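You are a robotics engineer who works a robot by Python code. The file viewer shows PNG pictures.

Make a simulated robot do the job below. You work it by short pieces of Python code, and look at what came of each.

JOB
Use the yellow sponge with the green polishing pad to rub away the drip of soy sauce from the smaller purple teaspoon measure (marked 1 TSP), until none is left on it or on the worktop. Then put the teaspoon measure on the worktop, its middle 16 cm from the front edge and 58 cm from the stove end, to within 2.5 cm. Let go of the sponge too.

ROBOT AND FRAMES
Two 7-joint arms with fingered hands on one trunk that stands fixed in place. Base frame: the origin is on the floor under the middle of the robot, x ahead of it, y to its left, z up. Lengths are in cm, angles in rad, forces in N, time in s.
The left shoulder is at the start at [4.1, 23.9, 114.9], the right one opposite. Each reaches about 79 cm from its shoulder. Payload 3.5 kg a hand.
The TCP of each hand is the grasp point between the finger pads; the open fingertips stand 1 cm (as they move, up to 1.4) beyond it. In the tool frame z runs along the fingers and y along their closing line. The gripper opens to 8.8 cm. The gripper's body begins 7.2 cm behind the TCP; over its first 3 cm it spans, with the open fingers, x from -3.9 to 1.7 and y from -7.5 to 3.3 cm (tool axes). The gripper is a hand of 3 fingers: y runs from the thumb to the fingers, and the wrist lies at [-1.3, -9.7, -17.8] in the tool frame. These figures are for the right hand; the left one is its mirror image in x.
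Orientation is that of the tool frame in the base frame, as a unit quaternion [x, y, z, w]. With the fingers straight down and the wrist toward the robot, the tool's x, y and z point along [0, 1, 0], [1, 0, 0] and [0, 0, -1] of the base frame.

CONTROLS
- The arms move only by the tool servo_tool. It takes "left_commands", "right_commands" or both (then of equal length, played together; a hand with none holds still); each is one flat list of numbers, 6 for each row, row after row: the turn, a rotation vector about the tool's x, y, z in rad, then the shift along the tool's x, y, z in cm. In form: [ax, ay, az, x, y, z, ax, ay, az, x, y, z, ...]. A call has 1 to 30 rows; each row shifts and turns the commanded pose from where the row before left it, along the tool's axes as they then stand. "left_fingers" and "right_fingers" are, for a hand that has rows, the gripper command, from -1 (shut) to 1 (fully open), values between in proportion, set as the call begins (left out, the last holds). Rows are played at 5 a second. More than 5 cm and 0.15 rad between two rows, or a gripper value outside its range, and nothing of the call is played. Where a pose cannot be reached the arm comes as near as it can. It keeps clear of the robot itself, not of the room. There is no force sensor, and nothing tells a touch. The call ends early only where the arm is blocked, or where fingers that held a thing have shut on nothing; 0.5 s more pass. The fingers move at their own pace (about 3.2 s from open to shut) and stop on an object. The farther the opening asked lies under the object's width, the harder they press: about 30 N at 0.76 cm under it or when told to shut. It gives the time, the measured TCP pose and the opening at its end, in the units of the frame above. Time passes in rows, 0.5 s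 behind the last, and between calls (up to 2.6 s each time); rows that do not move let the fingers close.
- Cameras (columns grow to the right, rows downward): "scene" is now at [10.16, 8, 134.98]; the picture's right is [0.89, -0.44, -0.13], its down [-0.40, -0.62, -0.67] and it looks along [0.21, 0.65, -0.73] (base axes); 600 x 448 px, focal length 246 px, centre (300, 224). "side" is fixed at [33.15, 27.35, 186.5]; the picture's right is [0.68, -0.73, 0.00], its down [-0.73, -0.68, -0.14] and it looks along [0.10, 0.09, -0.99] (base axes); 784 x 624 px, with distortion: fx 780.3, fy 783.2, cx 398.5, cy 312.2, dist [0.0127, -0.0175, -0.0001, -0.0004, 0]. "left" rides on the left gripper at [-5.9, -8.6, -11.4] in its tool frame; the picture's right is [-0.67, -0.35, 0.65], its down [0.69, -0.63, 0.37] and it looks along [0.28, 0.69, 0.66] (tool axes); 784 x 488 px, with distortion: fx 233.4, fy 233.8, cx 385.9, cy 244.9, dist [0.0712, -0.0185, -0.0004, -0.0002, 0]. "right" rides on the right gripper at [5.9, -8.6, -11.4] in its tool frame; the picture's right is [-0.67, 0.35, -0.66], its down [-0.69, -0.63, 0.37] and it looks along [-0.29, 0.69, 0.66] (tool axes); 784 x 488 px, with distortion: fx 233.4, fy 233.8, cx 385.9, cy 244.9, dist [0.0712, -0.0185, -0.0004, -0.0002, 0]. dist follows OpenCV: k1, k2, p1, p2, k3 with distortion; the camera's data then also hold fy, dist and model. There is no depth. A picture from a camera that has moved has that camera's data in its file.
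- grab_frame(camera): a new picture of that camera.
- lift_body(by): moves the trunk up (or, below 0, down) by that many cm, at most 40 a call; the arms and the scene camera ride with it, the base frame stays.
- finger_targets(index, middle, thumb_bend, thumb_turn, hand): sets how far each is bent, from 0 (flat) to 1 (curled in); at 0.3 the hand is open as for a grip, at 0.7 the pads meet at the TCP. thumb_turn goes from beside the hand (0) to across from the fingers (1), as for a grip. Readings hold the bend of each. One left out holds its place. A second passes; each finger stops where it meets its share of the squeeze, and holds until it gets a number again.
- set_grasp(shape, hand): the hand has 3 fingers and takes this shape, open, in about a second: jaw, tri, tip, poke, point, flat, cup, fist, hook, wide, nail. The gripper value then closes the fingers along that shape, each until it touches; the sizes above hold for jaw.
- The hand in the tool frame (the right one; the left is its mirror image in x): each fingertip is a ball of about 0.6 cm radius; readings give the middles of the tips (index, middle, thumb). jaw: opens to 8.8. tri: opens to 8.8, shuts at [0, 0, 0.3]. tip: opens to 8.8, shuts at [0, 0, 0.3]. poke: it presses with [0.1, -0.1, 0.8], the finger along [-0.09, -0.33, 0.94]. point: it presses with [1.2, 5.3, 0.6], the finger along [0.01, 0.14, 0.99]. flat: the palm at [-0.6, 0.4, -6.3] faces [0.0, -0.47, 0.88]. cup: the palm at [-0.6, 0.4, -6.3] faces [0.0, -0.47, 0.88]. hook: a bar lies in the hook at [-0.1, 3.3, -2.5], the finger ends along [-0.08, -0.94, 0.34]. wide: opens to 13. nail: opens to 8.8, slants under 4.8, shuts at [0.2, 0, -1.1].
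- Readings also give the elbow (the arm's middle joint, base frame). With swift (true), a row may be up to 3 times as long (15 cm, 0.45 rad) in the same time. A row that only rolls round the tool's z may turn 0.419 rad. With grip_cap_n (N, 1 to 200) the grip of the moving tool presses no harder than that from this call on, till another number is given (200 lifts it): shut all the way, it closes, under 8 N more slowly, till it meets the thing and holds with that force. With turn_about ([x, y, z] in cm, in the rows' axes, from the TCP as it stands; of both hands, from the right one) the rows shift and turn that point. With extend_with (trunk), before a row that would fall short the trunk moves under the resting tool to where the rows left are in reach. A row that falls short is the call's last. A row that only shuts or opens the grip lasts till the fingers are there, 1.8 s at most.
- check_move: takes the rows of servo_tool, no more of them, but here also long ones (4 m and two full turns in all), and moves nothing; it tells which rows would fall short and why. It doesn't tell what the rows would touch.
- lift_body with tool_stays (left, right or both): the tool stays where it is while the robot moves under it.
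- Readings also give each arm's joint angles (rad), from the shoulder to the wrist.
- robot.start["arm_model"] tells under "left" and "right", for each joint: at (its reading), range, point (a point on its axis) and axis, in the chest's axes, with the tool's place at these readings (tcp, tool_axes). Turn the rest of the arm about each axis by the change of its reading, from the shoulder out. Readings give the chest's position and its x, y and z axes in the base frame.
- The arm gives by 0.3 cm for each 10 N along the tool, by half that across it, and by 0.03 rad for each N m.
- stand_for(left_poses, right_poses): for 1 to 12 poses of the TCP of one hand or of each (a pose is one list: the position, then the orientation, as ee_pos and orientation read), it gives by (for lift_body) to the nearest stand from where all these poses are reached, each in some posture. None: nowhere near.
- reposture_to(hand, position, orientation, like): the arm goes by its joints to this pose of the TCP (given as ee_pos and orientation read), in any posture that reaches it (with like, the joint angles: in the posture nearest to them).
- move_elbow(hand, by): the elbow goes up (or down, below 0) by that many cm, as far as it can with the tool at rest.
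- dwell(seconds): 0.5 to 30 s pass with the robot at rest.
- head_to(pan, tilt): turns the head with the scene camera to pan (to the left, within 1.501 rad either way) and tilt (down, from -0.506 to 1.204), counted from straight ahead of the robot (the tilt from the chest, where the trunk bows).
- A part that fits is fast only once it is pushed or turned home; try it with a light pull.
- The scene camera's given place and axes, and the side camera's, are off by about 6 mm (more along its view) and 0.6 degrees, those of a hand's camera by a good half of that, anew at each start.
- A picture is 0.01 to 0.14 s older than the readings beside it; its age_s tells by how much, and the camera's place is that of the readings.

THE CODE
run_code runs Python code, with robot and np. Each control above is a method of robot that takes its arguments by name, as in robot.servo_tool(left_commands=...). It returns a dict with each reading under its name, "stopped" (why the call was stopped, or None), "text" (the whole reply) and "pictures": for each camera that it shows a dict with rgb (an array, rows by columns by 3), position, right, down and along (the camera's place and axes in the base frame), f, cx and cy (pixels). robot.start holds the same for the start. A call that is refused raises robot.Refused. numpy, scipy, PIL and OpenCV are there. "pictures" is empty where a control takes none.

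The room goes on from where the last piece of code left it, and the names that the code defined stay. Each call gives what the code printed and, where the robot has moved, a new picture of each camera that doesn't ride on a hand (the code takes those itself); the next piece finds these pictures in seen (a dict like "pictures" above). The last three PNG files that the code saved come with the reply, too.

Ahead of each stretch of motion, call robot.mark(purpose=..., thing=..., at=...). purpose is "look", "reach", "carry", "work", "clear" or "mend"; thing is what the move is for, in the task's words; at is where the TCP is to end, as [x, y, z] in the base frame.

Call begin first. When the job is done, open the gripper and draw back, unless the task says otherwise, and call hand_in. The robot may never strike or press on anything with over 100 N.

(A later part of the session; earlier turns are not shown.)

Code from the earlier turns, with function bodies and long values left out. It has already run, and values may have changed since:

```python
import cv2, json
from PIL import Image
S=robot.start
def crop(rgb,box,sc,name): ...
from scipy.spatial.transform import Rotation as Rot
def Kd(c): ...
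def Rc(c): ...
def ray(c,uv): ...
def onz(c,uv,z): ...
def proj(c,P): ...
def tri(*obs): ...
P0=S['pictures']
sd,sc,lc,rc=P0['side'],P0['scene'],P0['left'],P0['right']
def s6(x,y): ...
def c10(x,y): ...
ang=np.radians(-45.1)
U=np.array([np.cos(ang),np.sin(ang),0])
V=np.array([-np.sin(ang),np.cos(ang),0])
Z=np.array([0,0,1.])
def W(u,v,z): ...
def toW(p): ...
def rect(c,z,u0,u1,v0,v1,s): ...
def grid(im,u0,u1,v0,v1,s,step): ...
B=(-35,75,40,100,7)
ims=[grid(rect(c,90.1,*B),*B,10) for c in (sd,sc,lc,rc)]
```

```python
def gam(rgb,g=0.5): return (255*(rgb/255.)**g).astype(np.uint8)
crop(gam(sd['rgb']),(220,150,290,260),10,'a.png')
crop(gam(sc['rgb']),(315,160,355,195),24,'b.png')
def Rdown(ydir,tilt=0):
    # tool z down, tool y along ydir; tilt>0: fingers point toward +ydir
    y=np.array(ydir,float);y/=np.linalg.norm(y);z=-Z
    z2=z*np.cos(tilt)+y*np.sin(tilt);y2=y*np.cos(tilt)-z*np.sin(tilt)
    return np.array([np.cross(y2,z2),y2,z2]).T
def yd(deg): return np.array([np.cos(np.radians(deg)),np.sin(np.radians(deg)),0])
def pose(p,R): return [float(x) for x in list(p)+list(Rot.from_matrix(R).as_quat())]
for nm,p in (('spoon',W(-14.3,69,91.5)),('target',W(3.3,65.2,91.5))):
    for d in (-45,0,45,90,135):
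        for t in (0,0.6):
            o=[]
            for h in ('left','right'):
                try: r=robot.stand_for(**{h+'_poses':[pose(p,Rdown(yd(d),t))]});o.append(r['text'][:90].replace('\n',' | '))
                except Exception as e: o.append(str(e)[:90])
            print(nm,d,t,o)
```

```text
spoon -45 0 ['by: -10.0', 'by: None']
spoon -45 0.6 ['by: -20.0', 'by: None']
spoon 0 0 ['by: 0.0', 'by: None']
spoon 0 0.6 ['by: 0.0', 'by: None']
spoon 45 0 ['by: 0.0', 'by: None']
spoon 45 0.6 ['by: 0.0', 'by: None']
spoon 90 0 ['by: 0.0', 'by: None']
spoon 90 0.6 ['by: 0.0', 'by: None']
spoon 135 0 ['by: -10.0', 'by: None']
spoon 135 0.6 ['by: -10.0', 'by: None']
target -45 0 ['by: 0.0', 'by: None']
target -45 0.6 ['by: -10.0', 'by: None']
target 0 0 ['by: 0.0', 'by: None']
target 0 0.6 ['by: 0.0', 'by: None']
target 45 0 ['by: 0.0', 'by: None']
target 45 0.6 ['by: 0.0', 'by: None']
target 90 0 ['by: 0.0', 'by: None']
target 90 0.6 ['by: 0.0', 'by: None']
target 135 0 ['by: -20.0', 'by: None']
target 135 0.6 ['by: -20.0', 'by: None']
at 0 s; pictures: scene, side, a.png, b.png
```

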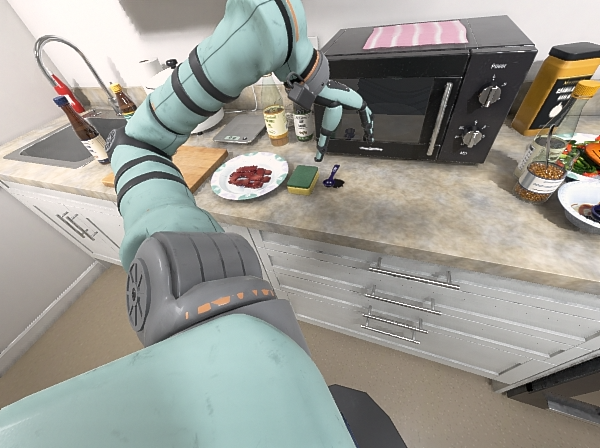

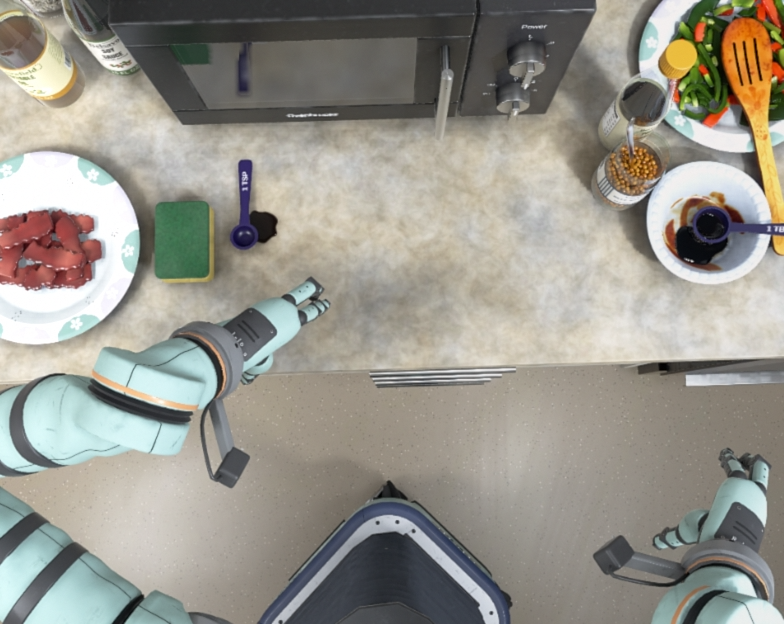

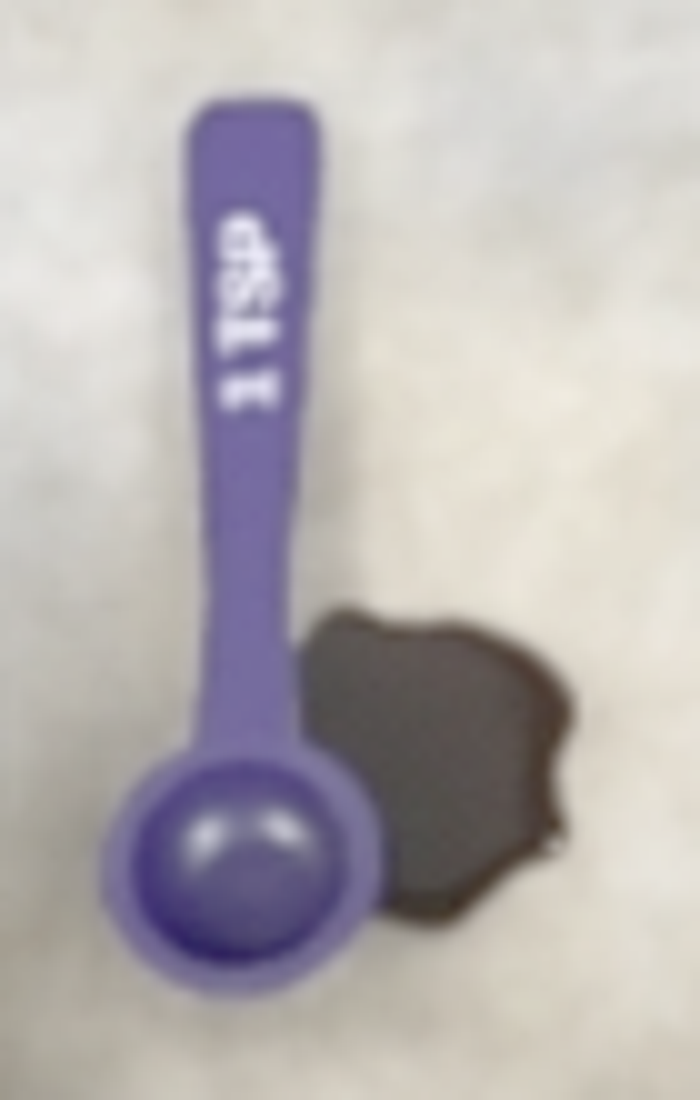

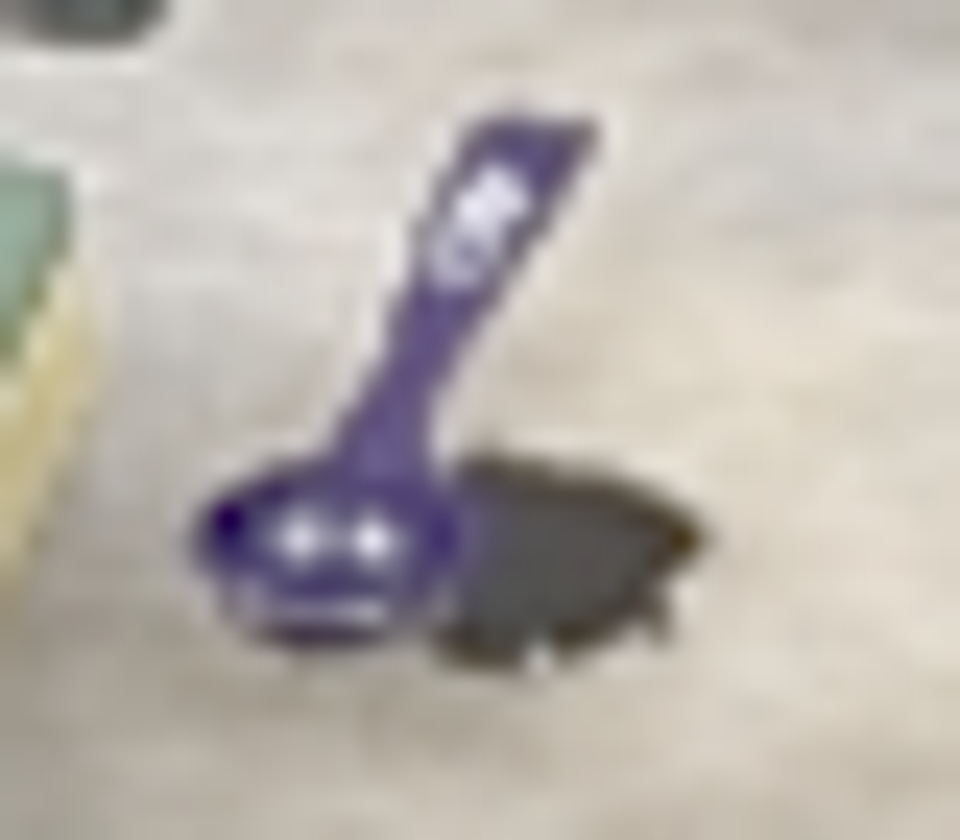

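```python
print('mw top R',[toW(tri((sd,(596,8)),(sc,(1612/3,150/3)),(lc,(568/2,186/2)))[0])])
print('mw bottom',toW([74.072,39.584,92.3]),toW([41.763,72.078,92.06]))
for nm,px,z in [('bowl',s6(685,578),91.55),('hend',s6(693,118),90.4),('sp TL',s6(150,372),92.9),('sp TR',s6(475,365),92.9),('sp BL',s6(147,833),92.9),('sp BR',s6(476,826),92.9),('plate',s6(62,610),92.3),('drip R',s6(887,490),90.1),('drip T',s6(745,423),90.1),('drip B',s6(800,617),90.1)]:
    print(nm,toW(onz(sd,px,z)))
def meas(r,h='left'): return np.array(r[h+'_ee_pos'],float),Rot.from_quat(r[h+'_orientation']).as_matrix()
def rows_from(p,R,poses):
    out=[]
    for q,Q in poses:
        out+=list(Rot.from_matrix(R.T@Q).as_rotvec())+list(R.T@(q-p));p,R=q,Q
    return [float(x) for x in out]
def seg(p,R,q,Q,step=3.0,astep=0.11,n=None,ease=True):
    rv=Rot.from_matrix(R.T@Q).as_rotvec()
    if n is None: n=int(max(1,np.ceil(max(np.linalg.norm(q-p)/step,np.linalg.norm(rv)/astep)*(1.3 if ease else 1))))
    out=[]
    for i in range(1,n+1):
        t=i/n
        if ease: t=0.5*t+0.5*(3*t*t-2*t**3)
        out.append((p+(q-p)*t,R@Rot.from_rotvec(rv*t).as_matrix()))
    return out
p0,R0=meas(S)
Rg=Rdown(yd(-46))
ps=seg(p0,R0,W(-14.2,71,98),Rg)+seg(W(-14.2,71,98),Rg,W(-14.2,71,91.3),Rg)
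r=robot.check_move(left_commands=rows_from(p0,R0,ps));print(len(ps),r)
allp=[W(-14.2,71,91.3),W(-14.2,71,98),W(-21.6,66,91.8),W(-21.6,72,94.5),W(-21.6,72,98),W(-3.5,71,91.3),W(3.3,66,91.3),W(-12.5,71,91.8),W(-12.5,63,91.8)]
print(robot.stand_for(left_poses=[pose(p,Rg) for p in allp]))
```

```text
mw top R [array([ 24.105,  80.547, 117.202])]
mw bottom [24.246 80.409 92.3  ] [-21.576  80.46   92.06 ]
bowl [-14.387  65.885  91.55 ]
hend [-14.36   76.124  90.4  ]
sp TL [-25.06   70.234  92.9  ]
sp TR [-18.398  70.162  92.9  ]
sp BL [-25.048  60.651  92.9  ]
sp BR [-18.395  60.571  92.9  ]
plate [-27.01   65.458  92.3  ]
drip R [-10.397  67.987  90.1  ]
drip T [-13.375  69.534  90.1  ]
drip B [-12.261  65.321  90.1  ]
15 {'stopped': None, 'text': 'every row is in reach\nleft fingertips at the last pose, as now bent (base frame): [[43.1, 56.1, 91.2], [44.2, 57.0, 91.1], [36.6, 63.6, 91.3]]', 'every row is in reach': '', 'left fingertips at the last pose, as now bent (base frame)': [[43.1, 56.1, 91.2], [44.2, 57.0, 91.1], [36.6, 63.6, 91.3]], 'pictures': {}}
{'stopped': None, 'text': 'by: -10.0', 'by': -10.0, 'pictures': {}}
at 0 s; pictures: scene, side
```

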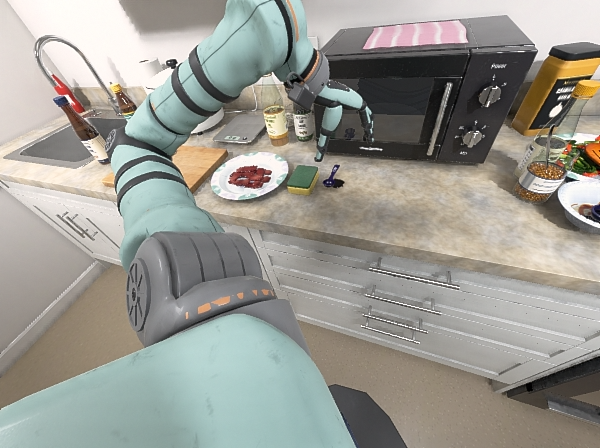

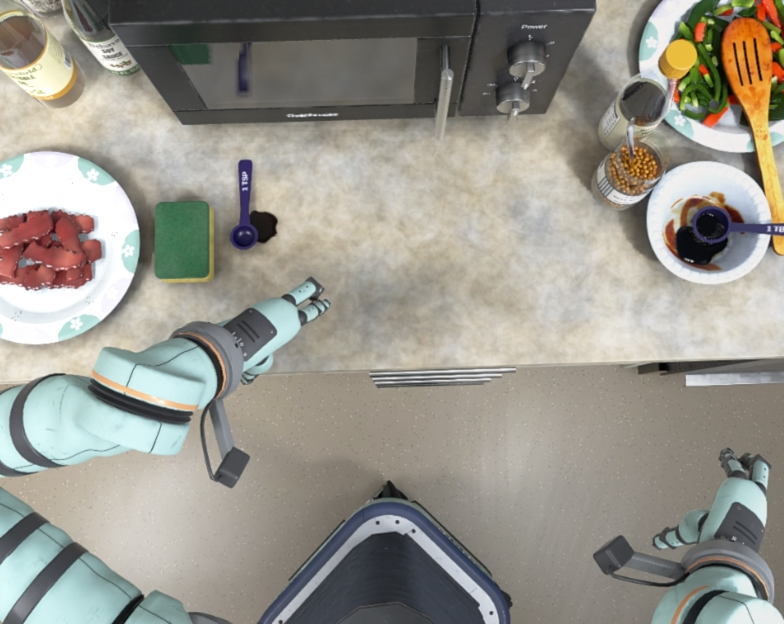

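```python
route=[W(-14.3,71,98),W(-14.3,71,91.3),W(-14.3,71,97),W(-21.7,72,97),W(-21.7,72,94.2),W(-21.7,68,94.2),W(-21.7,68,97),W(-3.5,71,97),W(-3.5,71,91.3),W(-3.5,71,97),W(-21.7,65.4,97),W(-21.7,65.4,92),W(-12.5,72,92),W(-12.5,62,92),W(3.3,66,97),W(3.3,66,91.3)]
print(robot.check_move(left_commands=rows_from(p0,R0,[(p,Rg) for p in route]))['text'])
AM=S['arm_model']
def fk(q,h,rd):
    m=AM[h];pts=[np.array(x,float) for x in m['point']];ax=[np.array(x,float)/np.linalg.norm(x) for x in m['axis']]
    T=np.eye(4);J=[]
    for i in range(7):
        J.append((T[:3,:3]@pts[i]+T[:3,3],T[:3,:3]@ax[i]))
        A=np.eye(4);A[:3,:3]=Rot.from_rotvec(ax[i]*(q[i]-m['at'][i])).as_matrix();A[:3,3]=pts[i]-A[:3,:3]@pts[i];T=T@A
    C=np.array(rd['chest axes']).T;c=np.array(rd['chest position'])
    p=C@(T[:3,:3]@m['tcp']+T[:3,3])+c;R=C@T[:3,:3]@np.array(m['tool_axes']).T
    return p,R,[(C@a+c,C@b) for a,b in J]
def ik(q,p,R,h,rd):
    q=np.array(q,float);rg=np.array(AM[h]['range'])
    for it in range(200):
        a,A,J=fk(q,h,rd);e=np.r_[(p-a)/30,Rot.from_matrix(R@A.T).as_rotvec()]
        if np.linalg.norm(e)<1e-4:break
        M=np.array([np.r_[np.cross(x,a-o)/30,x] for o,x in J]).T
        q=np.clip(q+0.5*M.T@np.linalg.solve(M@M.T+1e-3*np.eye(6),e),rg[:,0],rg[:,1])
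    return q,np.linalg.norm(e),J
q=S['left_joint angles'];p,R=p0,R0
for w in route:
    for a,A in seg(p,R,w,Rg): q,e,J=ik(q,a,A,'left',S)
    p,R=w,Rg
    print(toW(w),q,round(e,4),'elbow',toW(J[3][0]).round(1),'wrist',toW(J[5][0]).round(1),'ax6',toW(J[5][1]).round(2))
```

```text
every row is in reach
left fingertips at the last pose, as now bent (base frame): [[52.0, 40.2, 91.2], [53.0, 41.1, 91.1], [45.5, 47.7, 91.3]]
[-14.3  71.   98. ] [ 0.208  1.383  0.317  1.128  2.463 -1.931 -0.545] 0.0001 elbow [-30.5  45.1 109.7] wrist [-24.   72.4 115.8] ax6 [ 0.05 -0.74  0.67]
[-14.3  71.   91.3] [ 0.198  1.254  0.305  1.108  2.325 -1.852 -0.662] 0.0001 elbow [-29.9  44.5 105.8] wrist [-24.   72.4 109.1] ax6 [ 0.11 -0.69  0.72]
[-14.3  71.   97. ] [ 0.203  1.363  0.318  1.128  2.442 -1.919 -0.561] 0.0001 elbow [-30.5  45.  109.1] wrist [-24.   72.4 114.8] ax6 [ 0.06 -0.73  0.68]
[-21.7  72.   97. ] [ 0.194  1.405  0.36   0.871  2.531 -2.083 -0.7  ] 0.0001 elbow [-30.8  45.  110.4] wrist [-31.4  73.4 114.8] ax6 [ 0.13 -0.66  0.74]
[-21.7  72.   94.2] [ 0.192  1.353  0.359  0.866  2.471 -2.043 -0.755] 0.0001 elbow [-30.6  44.9 108.9] wrist [-31.4  73.4 112. ] ax6 [ 0.16 -0.63  0.76]
[-21.7  68.   94.2] [-0.118  1.313  0.566  1.164  2.488 -1.946 -0.679] 0.0001 elbow [-34.6  41.2 108. ] wrist [-31.4  69.4 112. ] ax6 [ 0.12 -0.68  0.73]
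[-21.7  68.   97. ] [-0.144  1.367  0.597  1.167  2.55  -1.977 -0.634] 0.0001 elbow [-34.8  41.4 109.7] wrist [-31.4  69.4 114.8] ax6 [ 0.1  -0.7   0.71]
[-3.5 71.  97. ] [ 0.479  1.308  0.047  1.235  2.297 -1.767 -0.417] 0.0001 elbow [-26.1  47.6 108.4] wrist [-13.2  72.4 114.8] ax6 [-0.03 -0.79  0.61]
[-3.5 71.  91.3] [ 0.425  1.211  0.054  1.212  2.195 -1.689 -0.52 ] 0.0001 elbow [-25.8  46.9 105.3] wrist [-13.2  72.4 109.1] ax6 [ 0.03 -0.75  0.66]
[-3.5 71.  97. ] [ 0.479  1.308  0.048  1.235  2.297 -1.767 -0.417] 0.0001 elbow [-26.1  47.6 108.4] wrist [-13.2  72.4 114.8] ax6 [-0.03 -0.79  0.61]
[-21.7  65.4  97. ] [-0.287  1.316  0.721  1.324  2.54  -1.947 -0.584] 0.0001 elbow [-36.6  39.2 109.1] wrist [-31.4  66.8 114.8] ax6 [ 0.07 -0.72  0.69]
[-21.7  65.4  92. ] [-0.228  1.222  0.646  1.313  2.43  -1.898 -0.665] 0.0001 elbow [-36.1  38.7 106. ] wrist [-31.4  66.8 109.8] ax6 [ 0.12 -0.68  0.72]
[-12.5  72.   92. ] [ 0.295  1.255  0.244  1.071  2.307 -1.861 -0.639] 0.0001 elbow [-28.4  45.6 106.1] wrist [-22.2  73.4 109.8] ax6 [ 0.1  -0.7   0.71]
[-12.5  62.   92. ] [-0.207  1.188  0.557  1.644  2.284 -1.697 -0.46 ] 0.0001 elbow [-35.7  38.6 104.8] wrist [-22.2  63.4 109.8] ax6 [-0.01 -0.78  0.63]
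[ 3.3 66.  97. ] [ 0.476  1.271 -0.001  1.515  2.174 -1.638 -0.204] 0.0001 elbow [-25.7  47.5 107.2] wrist [ -6.4  67.4 114.8] ax6 [-0.17 -0.85  0.5 ]
[ 3.3 66.  91.3] [ 0.411  1.171 -0.002  1.493  2.062 -1.567 -0.299] 0.0001 elbow [-25.4  46.5 103.9] wrist [ -6.4  67.4 109.1] ax6 [-0.11 -0.83  0.55]
at 0 s; pictures: scene, side
```

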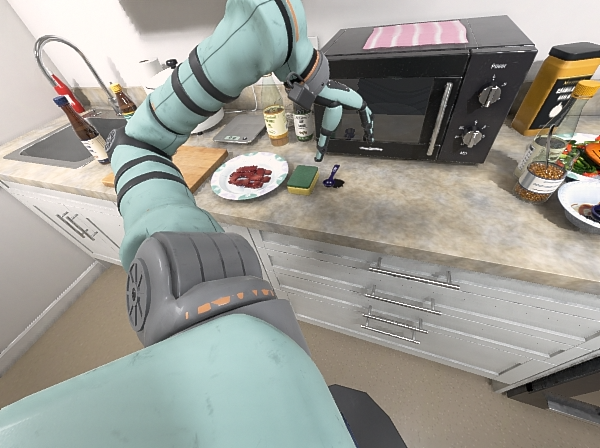

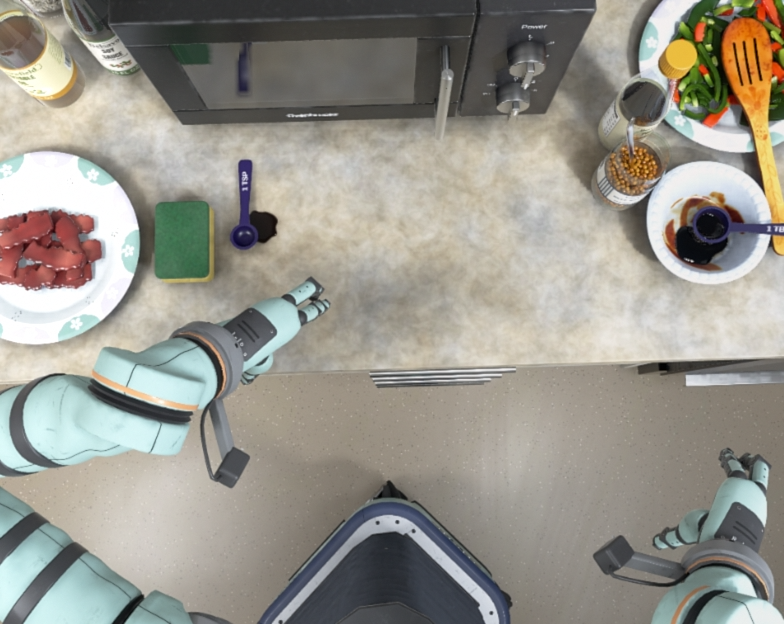

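```python
cur=[p0.copy(),R0.copy()];LOG=[]
def gv(w): return float(np.clip(2*w/8.8-1,-1,1))
def play(ps,fing=None,**kw):
    global last
    if fing is not None: kw['left_fingers']=fing
    r=robot.servo_tool(left_commands=rows_from(cur[0],cur[1],ps),**kw)
    cur[0],cur[1]=ps[-1][0].copy(),ps[-1][1].copy();last=r
    p,R=meas(r)
    print('t',r['time'],'stopped',r['stopped'],'cmd',toW(cur[0]),'meas',toW(p),'rot err',Rot.from_matrix(cur[1].T@R).as_rotvec(),'open',r['left_opening'],'tips',r['left_fingertips'])
    return r
def snap(name='left'):
    r=robot.grab_frame(camera=name);c=r['pictures'][name];LOG.append((name,c,last));return c
Rg=Rdown(yd(-45.2))
robot.mark(purpose='reach',thing='purple teaspoon measure',at=W(-14.35,71,91.4).tolist())
ps=seg(*cur,W(-14.35,70.3,96),Rg,step=3.0)
r=play(ps,gv(3.2));print(r['text'])
l1=snap();crop(l1['rgb'],(0,0,784,488),2,'a.png')
```

```text
t 3.6 stopped None cmd [-14.35  70.3   96.  ] meas [-14.335  70.035  96.17 ] rot err [0.002 0.001 0.   ] open 3.25 tips [[-0.43, 2.3, 0.32], [0.93, 2.14, 0.37], [-0.01, -2.24, 0.22]]
time: 3.6
left_ee_pos: [39.49, 59.59, 96.17]
left_orientation: [0.925, 0.381, 0.0, -0.001]
left_opening: 3.25
left_shape: jaw
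left_bend: [0.56, 0.55, 0.56, 1.0]
left_fingertips: [[-0.43, 2.3, 0.32], [0.93, 2.14, 0.37], [-0.01, -2.24, 0.22]]
left_joint angles: [0.11, 1.328, 0.407, 1.229, 2.405, -1.894, -0.522]
left_elbow: [8.54, 53.62, 108.01]
right_ee_pos: [46.56, 2.39, 114.4]
right_orientation: [0.706, 0.708, -0.002, -0.001]
right_opening: 8.8
right_shape: jaw
right_bend: [0.3, 0.3, 0.3, 0.97]
right_fingertips: [[0.51, 4.88, 0.25], [-0.86, 5.02, 0.3], [-0.07, -5.02, 0.14]]
right_joint angles: [2.332, 0.737, -1.593, 1.805, -2.049, 1.588, -2.035]
right_elbow: [30.65, -26.97, 136.18]
left joints allow a turn about the tool's z of: [0.698, -3.316]
trunk travel left (down, up): [-22.5, 22.9]
chest position: [1.52, 0.31, 114.95]
chest axes: [[0.99, -0.0003, -0.1411], [0.0, 1.0, -0.002], [0.1411, 0.002, 0.99]]
head pan, tilt: [1.119, 0.764]
at 4 s; pictures: scene, side, a.png
```

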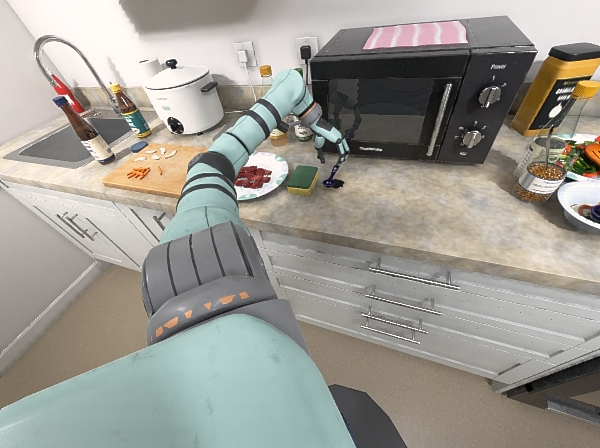

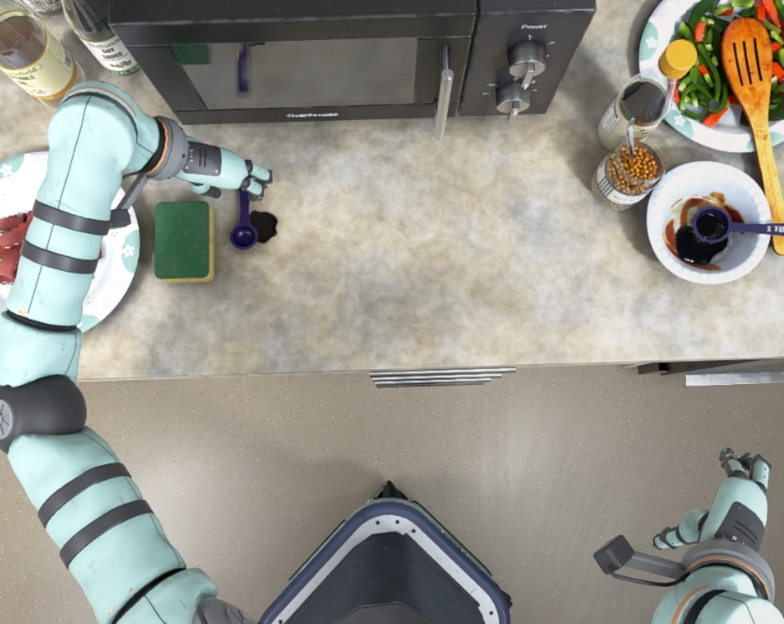

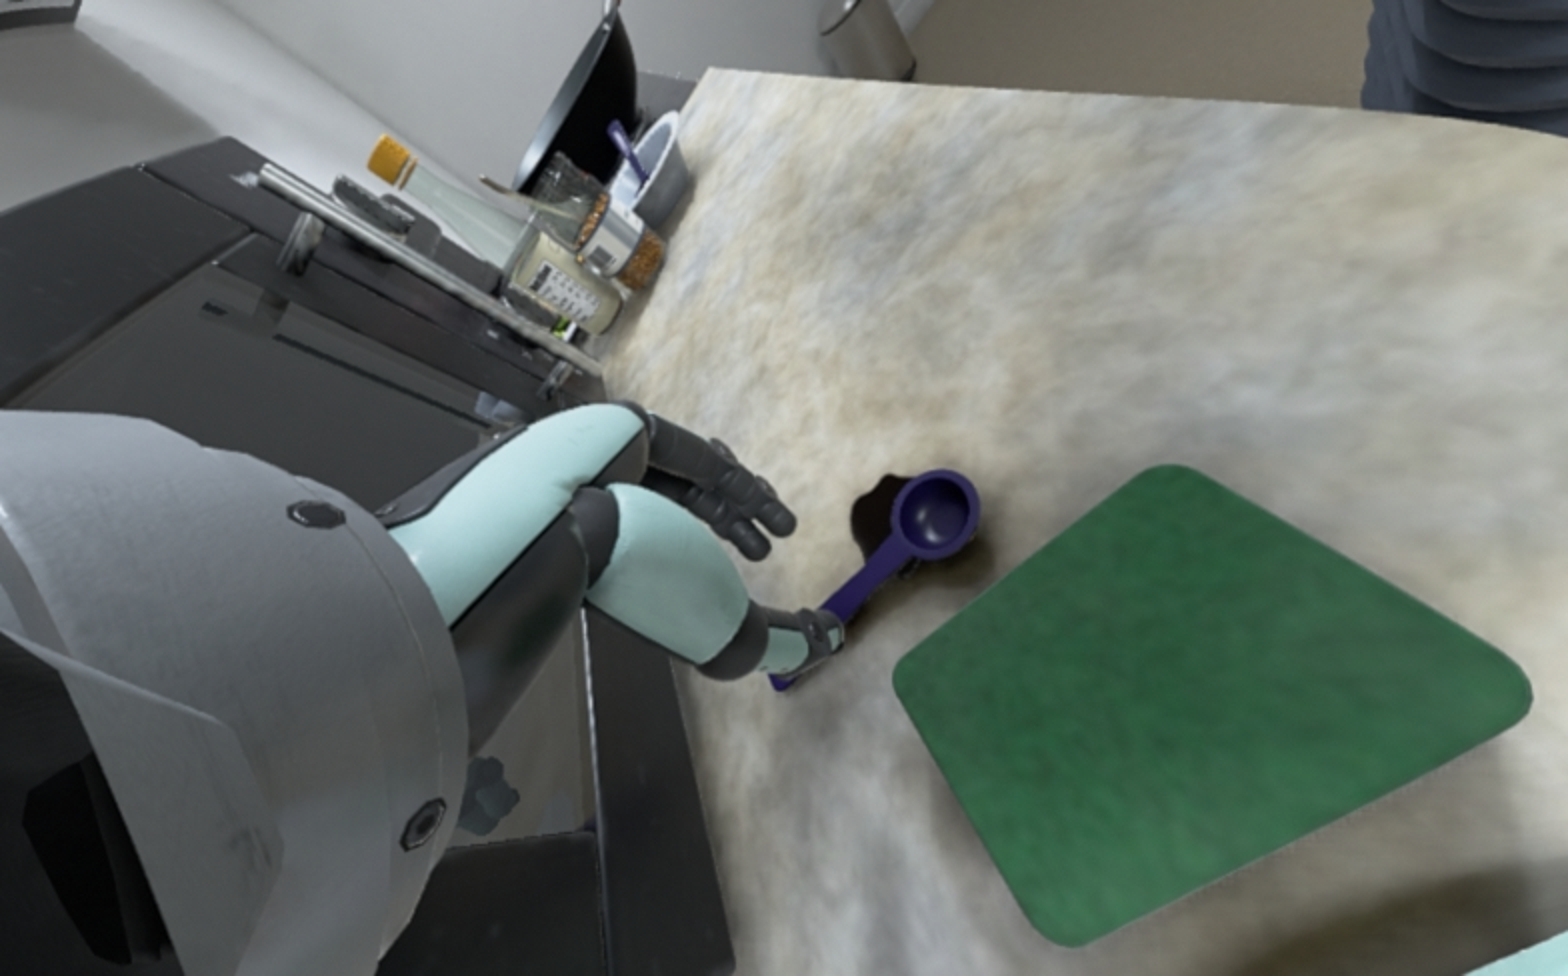

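```python
g=robot.grab_frame(camera='left');print(g['text']);print({k:v for k,v in g['pictures']['left'].items() if k!='rgb'});print({k:v for k,v in l1.items() if k!='rgb'})
l1=g['pictures']['left'];sd1=seen['side'];sc1=seen['scene']
crop(gam(l1['rgb'],0.6),(360,215,510,355),7,'a.png')
B=(-30,30,48,82,12)
ims=[grid(rect(c,90.1,*B),*B,5) for c in (sd1,sc1,lc,l1)]
Image.fromarray(np.vstack([np.hstack(ims[:2]),np.hstack(ims[2:])])).save('b.png')
crop(sd1['rgb'],(160,130,300,270),7,'c.png')
```

```text
taken
{'position': array([ 29.22,  61.5 , 107.57]), 'right': array([-0.722, -0.223, -0.655]), 'down': array([ 0.042,  0.93 , -0.364]), 'along': array([ 0.691, -0.291, -0.662]), 'f': 233.4, 'cx': 385.9, 'cy': 244.9, 'fy': 233.8, 'dist': array([ 0.071, -0.018, -0.   , -0.   ,  0.   ]), 'model': 'radial', 'age_s': 0.037}
{'position': array([ 29.22,  61.5 , 107.57]), 'right': array([-0.722, -0.223, -0.655]), 'down': array([ 0.042,  0.93 , -0.364]), 'along': array([ 0.691, -0.291, -0.662]), 'f': 233.4, 'cx': 385.9, 'cy': 244.9, 'fy': 233.8, 'dist': array([ 0.071, -0.018, -0.   , -0.   ,  0.   ]), 'model': 'radial', 'age_s': 0.037}
at 4 s; pictures: a.png, b.png, c.png
```

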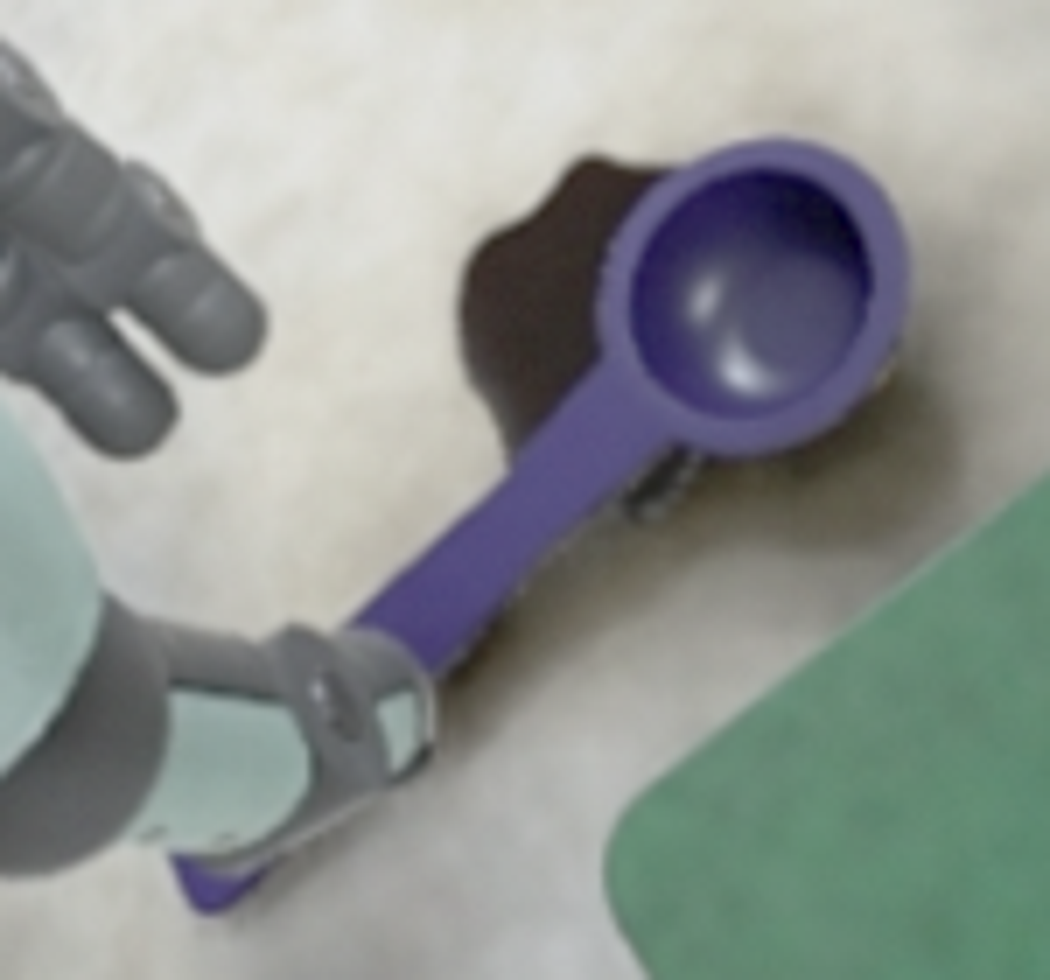

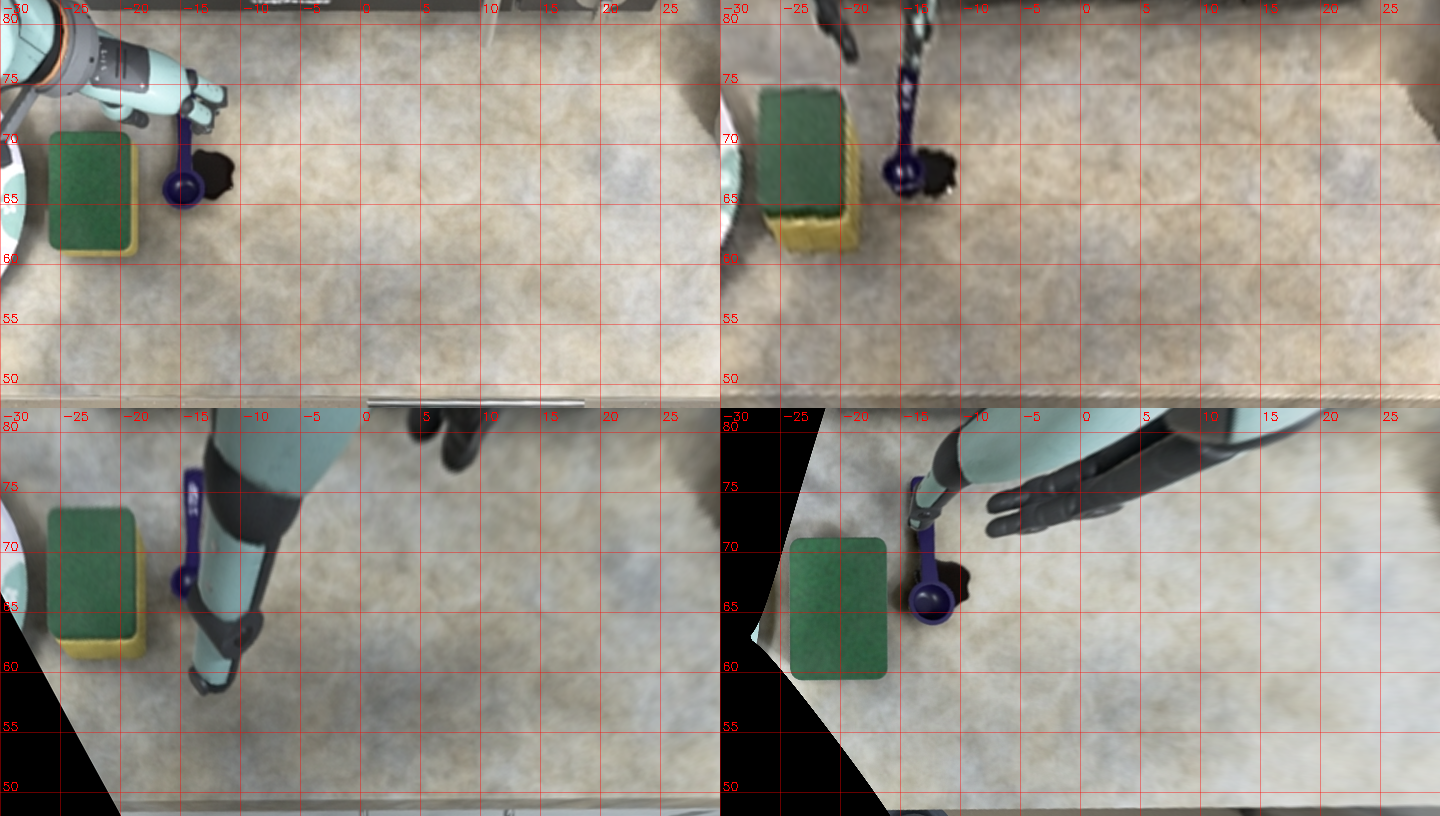

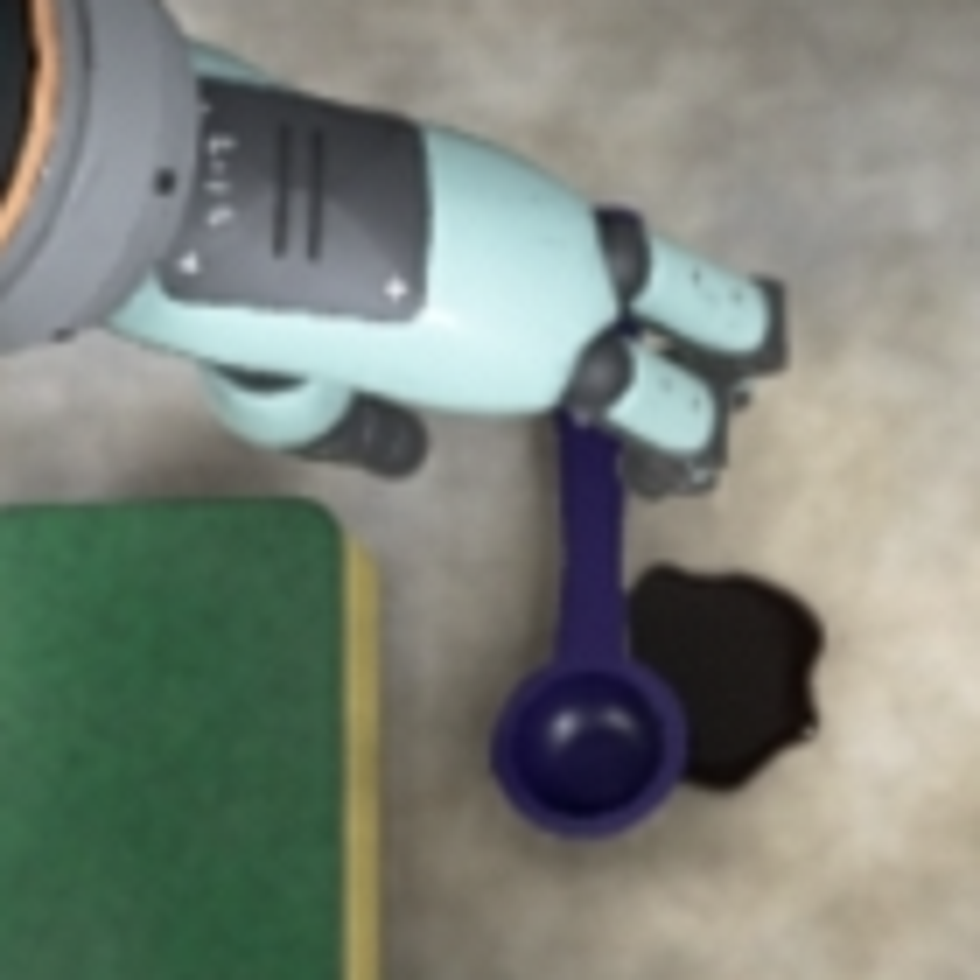

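```python
from scipy.optimize import least_squares
def hp(im):
    g=im.astype(np.float32);l=np.log(g.mean(2)+5);c=(g[...,0]-g[...,2])/(g.mean(2)+5)
    f=lambda x:cv2.GaussianBlur(x,(0,0),2)-cv2.GaussianBlur(x,(0,0),10)
    return np.dstack([f(l),f(c)]).astype(np.float32)
def match(ca,cb,B,z=90.1,thr=0.75):
    u0,u1,v0,v1,s=B;ra,rb=rect(ca,z,*B),rect(cb,z,*B);A,Bm=hp(ra),hp(rb);out=[];w=25;m=18
    for y in range(w+m,A.shape[0]-w-m,25):
        for x in range(w+m,A.shape[1]-w-m,25):
            if ra[y-w:y+w,x-w:x+w].mean(2).min()<95 or rb[y-w-5:y+w+5,x-w-5:x+w+5].mean(2).min()<75: continue
            c=cv2.matchTemplate(Bm[y-w-m:y+w+m+1,x-w-m:x+w+m+1],A[y-w:y+w+1,x-w:x+w+1],cv2.TM_CCOEFF_NORMED)
            _,mx,_,(i,j)=cv2.minMaxLoc(c)
            if mx<thr or min(i,j)==0 or max(i,j)==2*m: continue
            dx=i-m+0.5*(c[j,i-1]-c[j,i+1])/(c[j,i-1]-2*mx+c[j,i+1]);dy=j-m+0.5*(c[j-1,i]-c[j+1,i])/(c[j-1,i]-2*mx+c[j+1,i])
            out.append((proj(ca,W(u0+x/s,v1-y/s,z))[0],proj(cb,W(u0+(x+dx)/s,v1-(y+dy)/s,z))[0]))
    return out
B=(-28,32,49,81,10)
views={'sd':('side',sd),'sd1':('side',sd1),'sc':('scene',sc),'lc':('left',lc),'l1':('left',l1),'rc':('right',rc)}
M=[(a,b,match(views[a][1],views[b][1],B)) for a,b in (('sd','sc'),('sd','lc'),('sd1','l1'))]+[('sd','rc',match(sd,rc,(5,52,49,81,10)))]
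print([(a,b,len(m)) for a,b,m in M])
names=['side','scene','left','right']
def adj(c,x):
    c=dict(c);R=Rc(c);u,_,vt=np.linalg.svd(R);R=u@vt
    c['position']=c['position']+R.T@x[:3];R=Rot.from_rotvec(x[3:]).as_matrix()@R
    c['right'],c['down'],c['along']=R;return c
p1,R1=meas(last)
T1=[p1+R1@np.array(t) for t in last['left_fingertips']];T0=[p0+R0@np.array(t) for t in S['left_fingertips']]
known=[('l1',T1[0],(390.6,260.9)),('l1',T1[1],(377.5,273.1)),('sd1',T1[2],(215.5,192.6)),('sd1',T1[0],(253.4,195.9)),('lc',T0[0],(377.5,238)),('lc',T0[1],(367,249.5))]
for v,P,px in known: print(v,proj(views[v][1],P)[0],px)
h=np.array([.5,.5])
free=[[('sd',s6(685,578)-h),('sc',(315+335/24-.5,160+535/24-.5)),('l1',(360+752/7-.5,215+293/7-.5))]]
def res(x):
    C={k:adj(c,x[6*names.index(n):6*names.index(n)+6]) for k,(n,c) in views.items()};z=x[24];o=[]
    for a,b,m in M:
        P=np.array([onz(C[a],pa,z) for pa,pb in m]);o+=list(((proj(C[b],P)-np.array([pb for pa,pb in m]))/1.0).ravel())
    for v,P,px in known: o+=list((proj(C[v],P)[0]-px)/0.8)
    for f in free: o+=list(tri(*[(C[v],px) for v,px in f])[1]/0.08)
    for i,n in enumerate(names):
        k=1 if i<2 else .55;o+=list(x[6*i:6*i+3]/(np.array([.4,.4,.7])*k))+list(x[6*i+3:6*i+6]/(0.007*k))
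    return np.array(o)
sol=least_squares(res,np.r_[np.zeros(24),90.1],loss='soft_l1',x_scale=np.r_[np.tile([1,1,1,.01,.01,.01],4),1],max_nfev=30)
X=sol.x;print(X[:24].reshape(4,6),X[24],np.sqrt(np.linalg.inv(sol.jac.T@sol.jac)[24,24]),np.std(sol.fun))
def cal(n,c): return adj(c,X[6*names.index(n):6*names.index(n)+6])
C={k:cal(n,c) for k,(n,c) in views.items()};ZT=X[24]
for v,P,px in known: print(v,proj(C[v],P)[0]-px)
b,e=tri(*[(C[v],px) for v,px in free[0]]);print('bowl',toW(b),e)
print('hend',toW(onz(C['sd'],s6(693,118)-h,ZT+.3)))
b,e=tri((C['sd'],s6(655,122)-h),(C['l1'],(360+208/7-.5,215+912/7-.5)));print('hend corner',toW(b),e)
print('stove end',[toW(onz(C['rc'],(300+x/4-.5,20+y/4-.5),ZT)) for x,y in [(366,850),(320,650),(275,470),(200,180)]])
print('front',[toW(onz(C['l1'],(x/2-.5,y/2-.5),ZT)) for x,y in [(709,67),(1000,86),(1300,104)]])
```

```text
[('sd', 'sc', 132), ('sd', 'lc', 112), ('sd1', 'l1', 48), ('sd', 'rc', 70)]
l1 [388.331 261.3  ] (390.6, 260.9)
l1 [377.101 275.326] (377.5, 273.1)
sd1 [218.348 194.358] (215.5, 192.6)
sd1 [256.598 196.893] (253.4, 195.9)
lc [376.462 238.001] (377.5, 238)
lc [365.737 249.415] (367, 249.5)
[[ 0.121  0.041 -0.384  0.    -0.004  0.007]
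 [ 0.421 -0.04  -0.022 -0.002  0.002  0.01 ]
 [-0.128  0.021 -0.639  0.001 -0.003  0.   ]
 [-0.045 -0.086 -0.096  0.002 -0.001  0.003]] 90.99265031572696 0.06623375544832875 0.22793697321493697
l1 [-1.479 -0.612]
l1 [0.762 0.72 ]
sd1 [0.026 0.324]
sd1 [ 0.269 -0.138]
lc [ 0.017 -0.169]
lc [ 0.083 -0.625]
bowl [-13.904  65.563  92.268] [0.038 0.056 0.071]
hend [-13.928  75.733  91.293]
hend corner [-14.73   75.655  91.094] [0.081 0.081]
stove end [array([60.011, 51.377, 90.993]), array([60.358, 65.264, 90.993]), array([60.339, 79.228, 90.993]), array([ 60.014, 104.804,  90.993])]
front [array([59.849, 49.412, 90.993]), array([ 3.451, 48.801, 90.993]), array([-10.536,  48.779,  90.993])]
at 4 s; pictures: none, as the robot has not moved
```

```python
def over(c0,c1,pts,half=25,s=10,rad=0.6):
    m=proj(c1,np.mean(pts,0))[0].astype(int);x0,y0=m-half
    im=np.array(Image.fromarray(gam(c0['rgb'],.7)).crop((x0,y0,x0+2*half,y0+2*half)).resize((500,500),Image.BICUBIC));s=500/2/half
    for c,col in ((c0,(255,0,0)),(c1,(0,255,0))):
        for P in pts:
            q=(proj(c,P)[0]+.5-[x0,y0])*s;rr=rad*c['f']/((P-c['position'])@c['along'])*s
            cv2.circle(im,(int(q[0]),int(q[1])),int(rr),col,1)
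    return im
pr,Rr=meas(S,'right');TR=[pr+Rr@np.array(t) for t in S['right_fingertips']]
ims=[over(sd1,C['sd1'],T1,35),over(sc1,cal('scene',sc1),T1,18),over(l1,C['l1'],T1,50),over(sd,C['sd'],TR,70),over(sc,C['sc'],T0,35),over(lc,C['lc'],T0,90)]
Image.fromarray(np.vstack([np.hstack(ims[:3]),np.hstack(ims[3:])])).save('a.png')
```

```text
at 4 s; pictures: a.png
```

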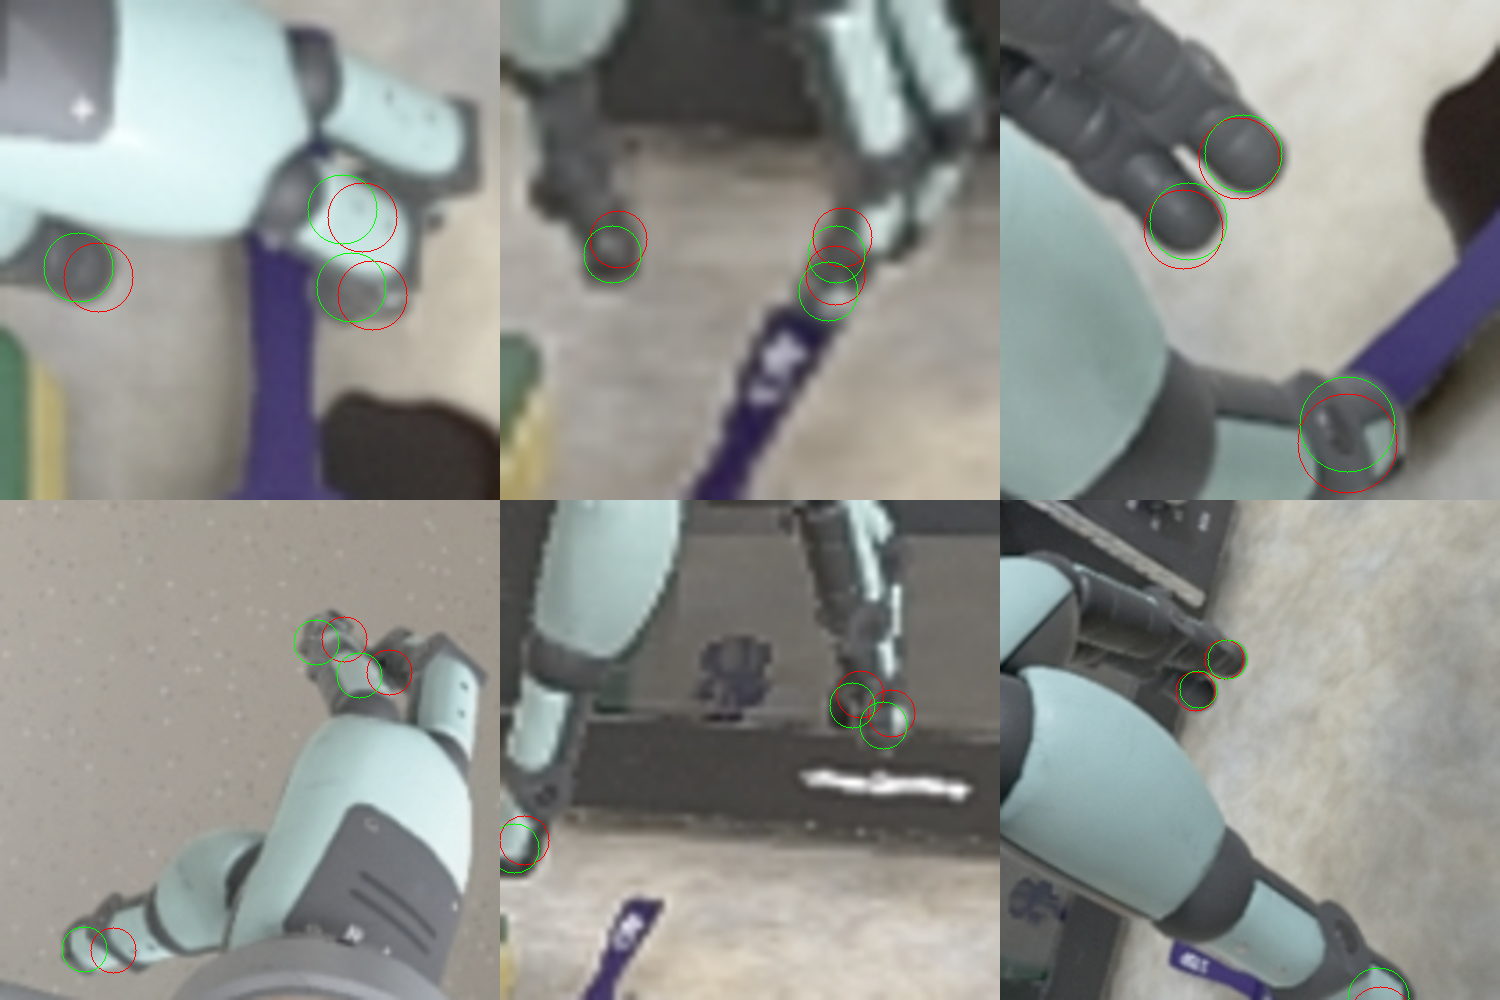

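```python
cur[0]=p1.copy()
robot.mark(purpose='reach',thing='purple teaspoon measure',at=W(-13.92,70.8,92.05).tolist())
a=W(-13.92,70.8,94.2);b=W(-13.92,70.8,92.25)
ps=seg(*cur,a,Rg,n=2,ease=False)+[(W(-13.92,70.8,z),Rg) for z in (93.3,92.65,92.25)]
r=play(ps,gv(2.6))
l2=snap();c=cal('left',l2)
crop(gam(l2['rgb'],0.7),(340,190,540,370),6,'a.png')
print('bowl pred',(proj(c,W(-13.904,65.563,92.268))[0]+.5-[340,190])*6)
```

```text
t 4.9 stopped None cmd [-13.92  70.8   92.25] meas [-13.87  70.8   92.31] rot err [0.004 0.002 0.   ] open 2.39 tips [[-0.47, 1.89, 0.33], [0.88, 1.97, 0.43], [-0.04, -1.94, 0.36]]
bowl pred [680.59  257.613]
at 5 s; pictures: scene, side, a.png
```

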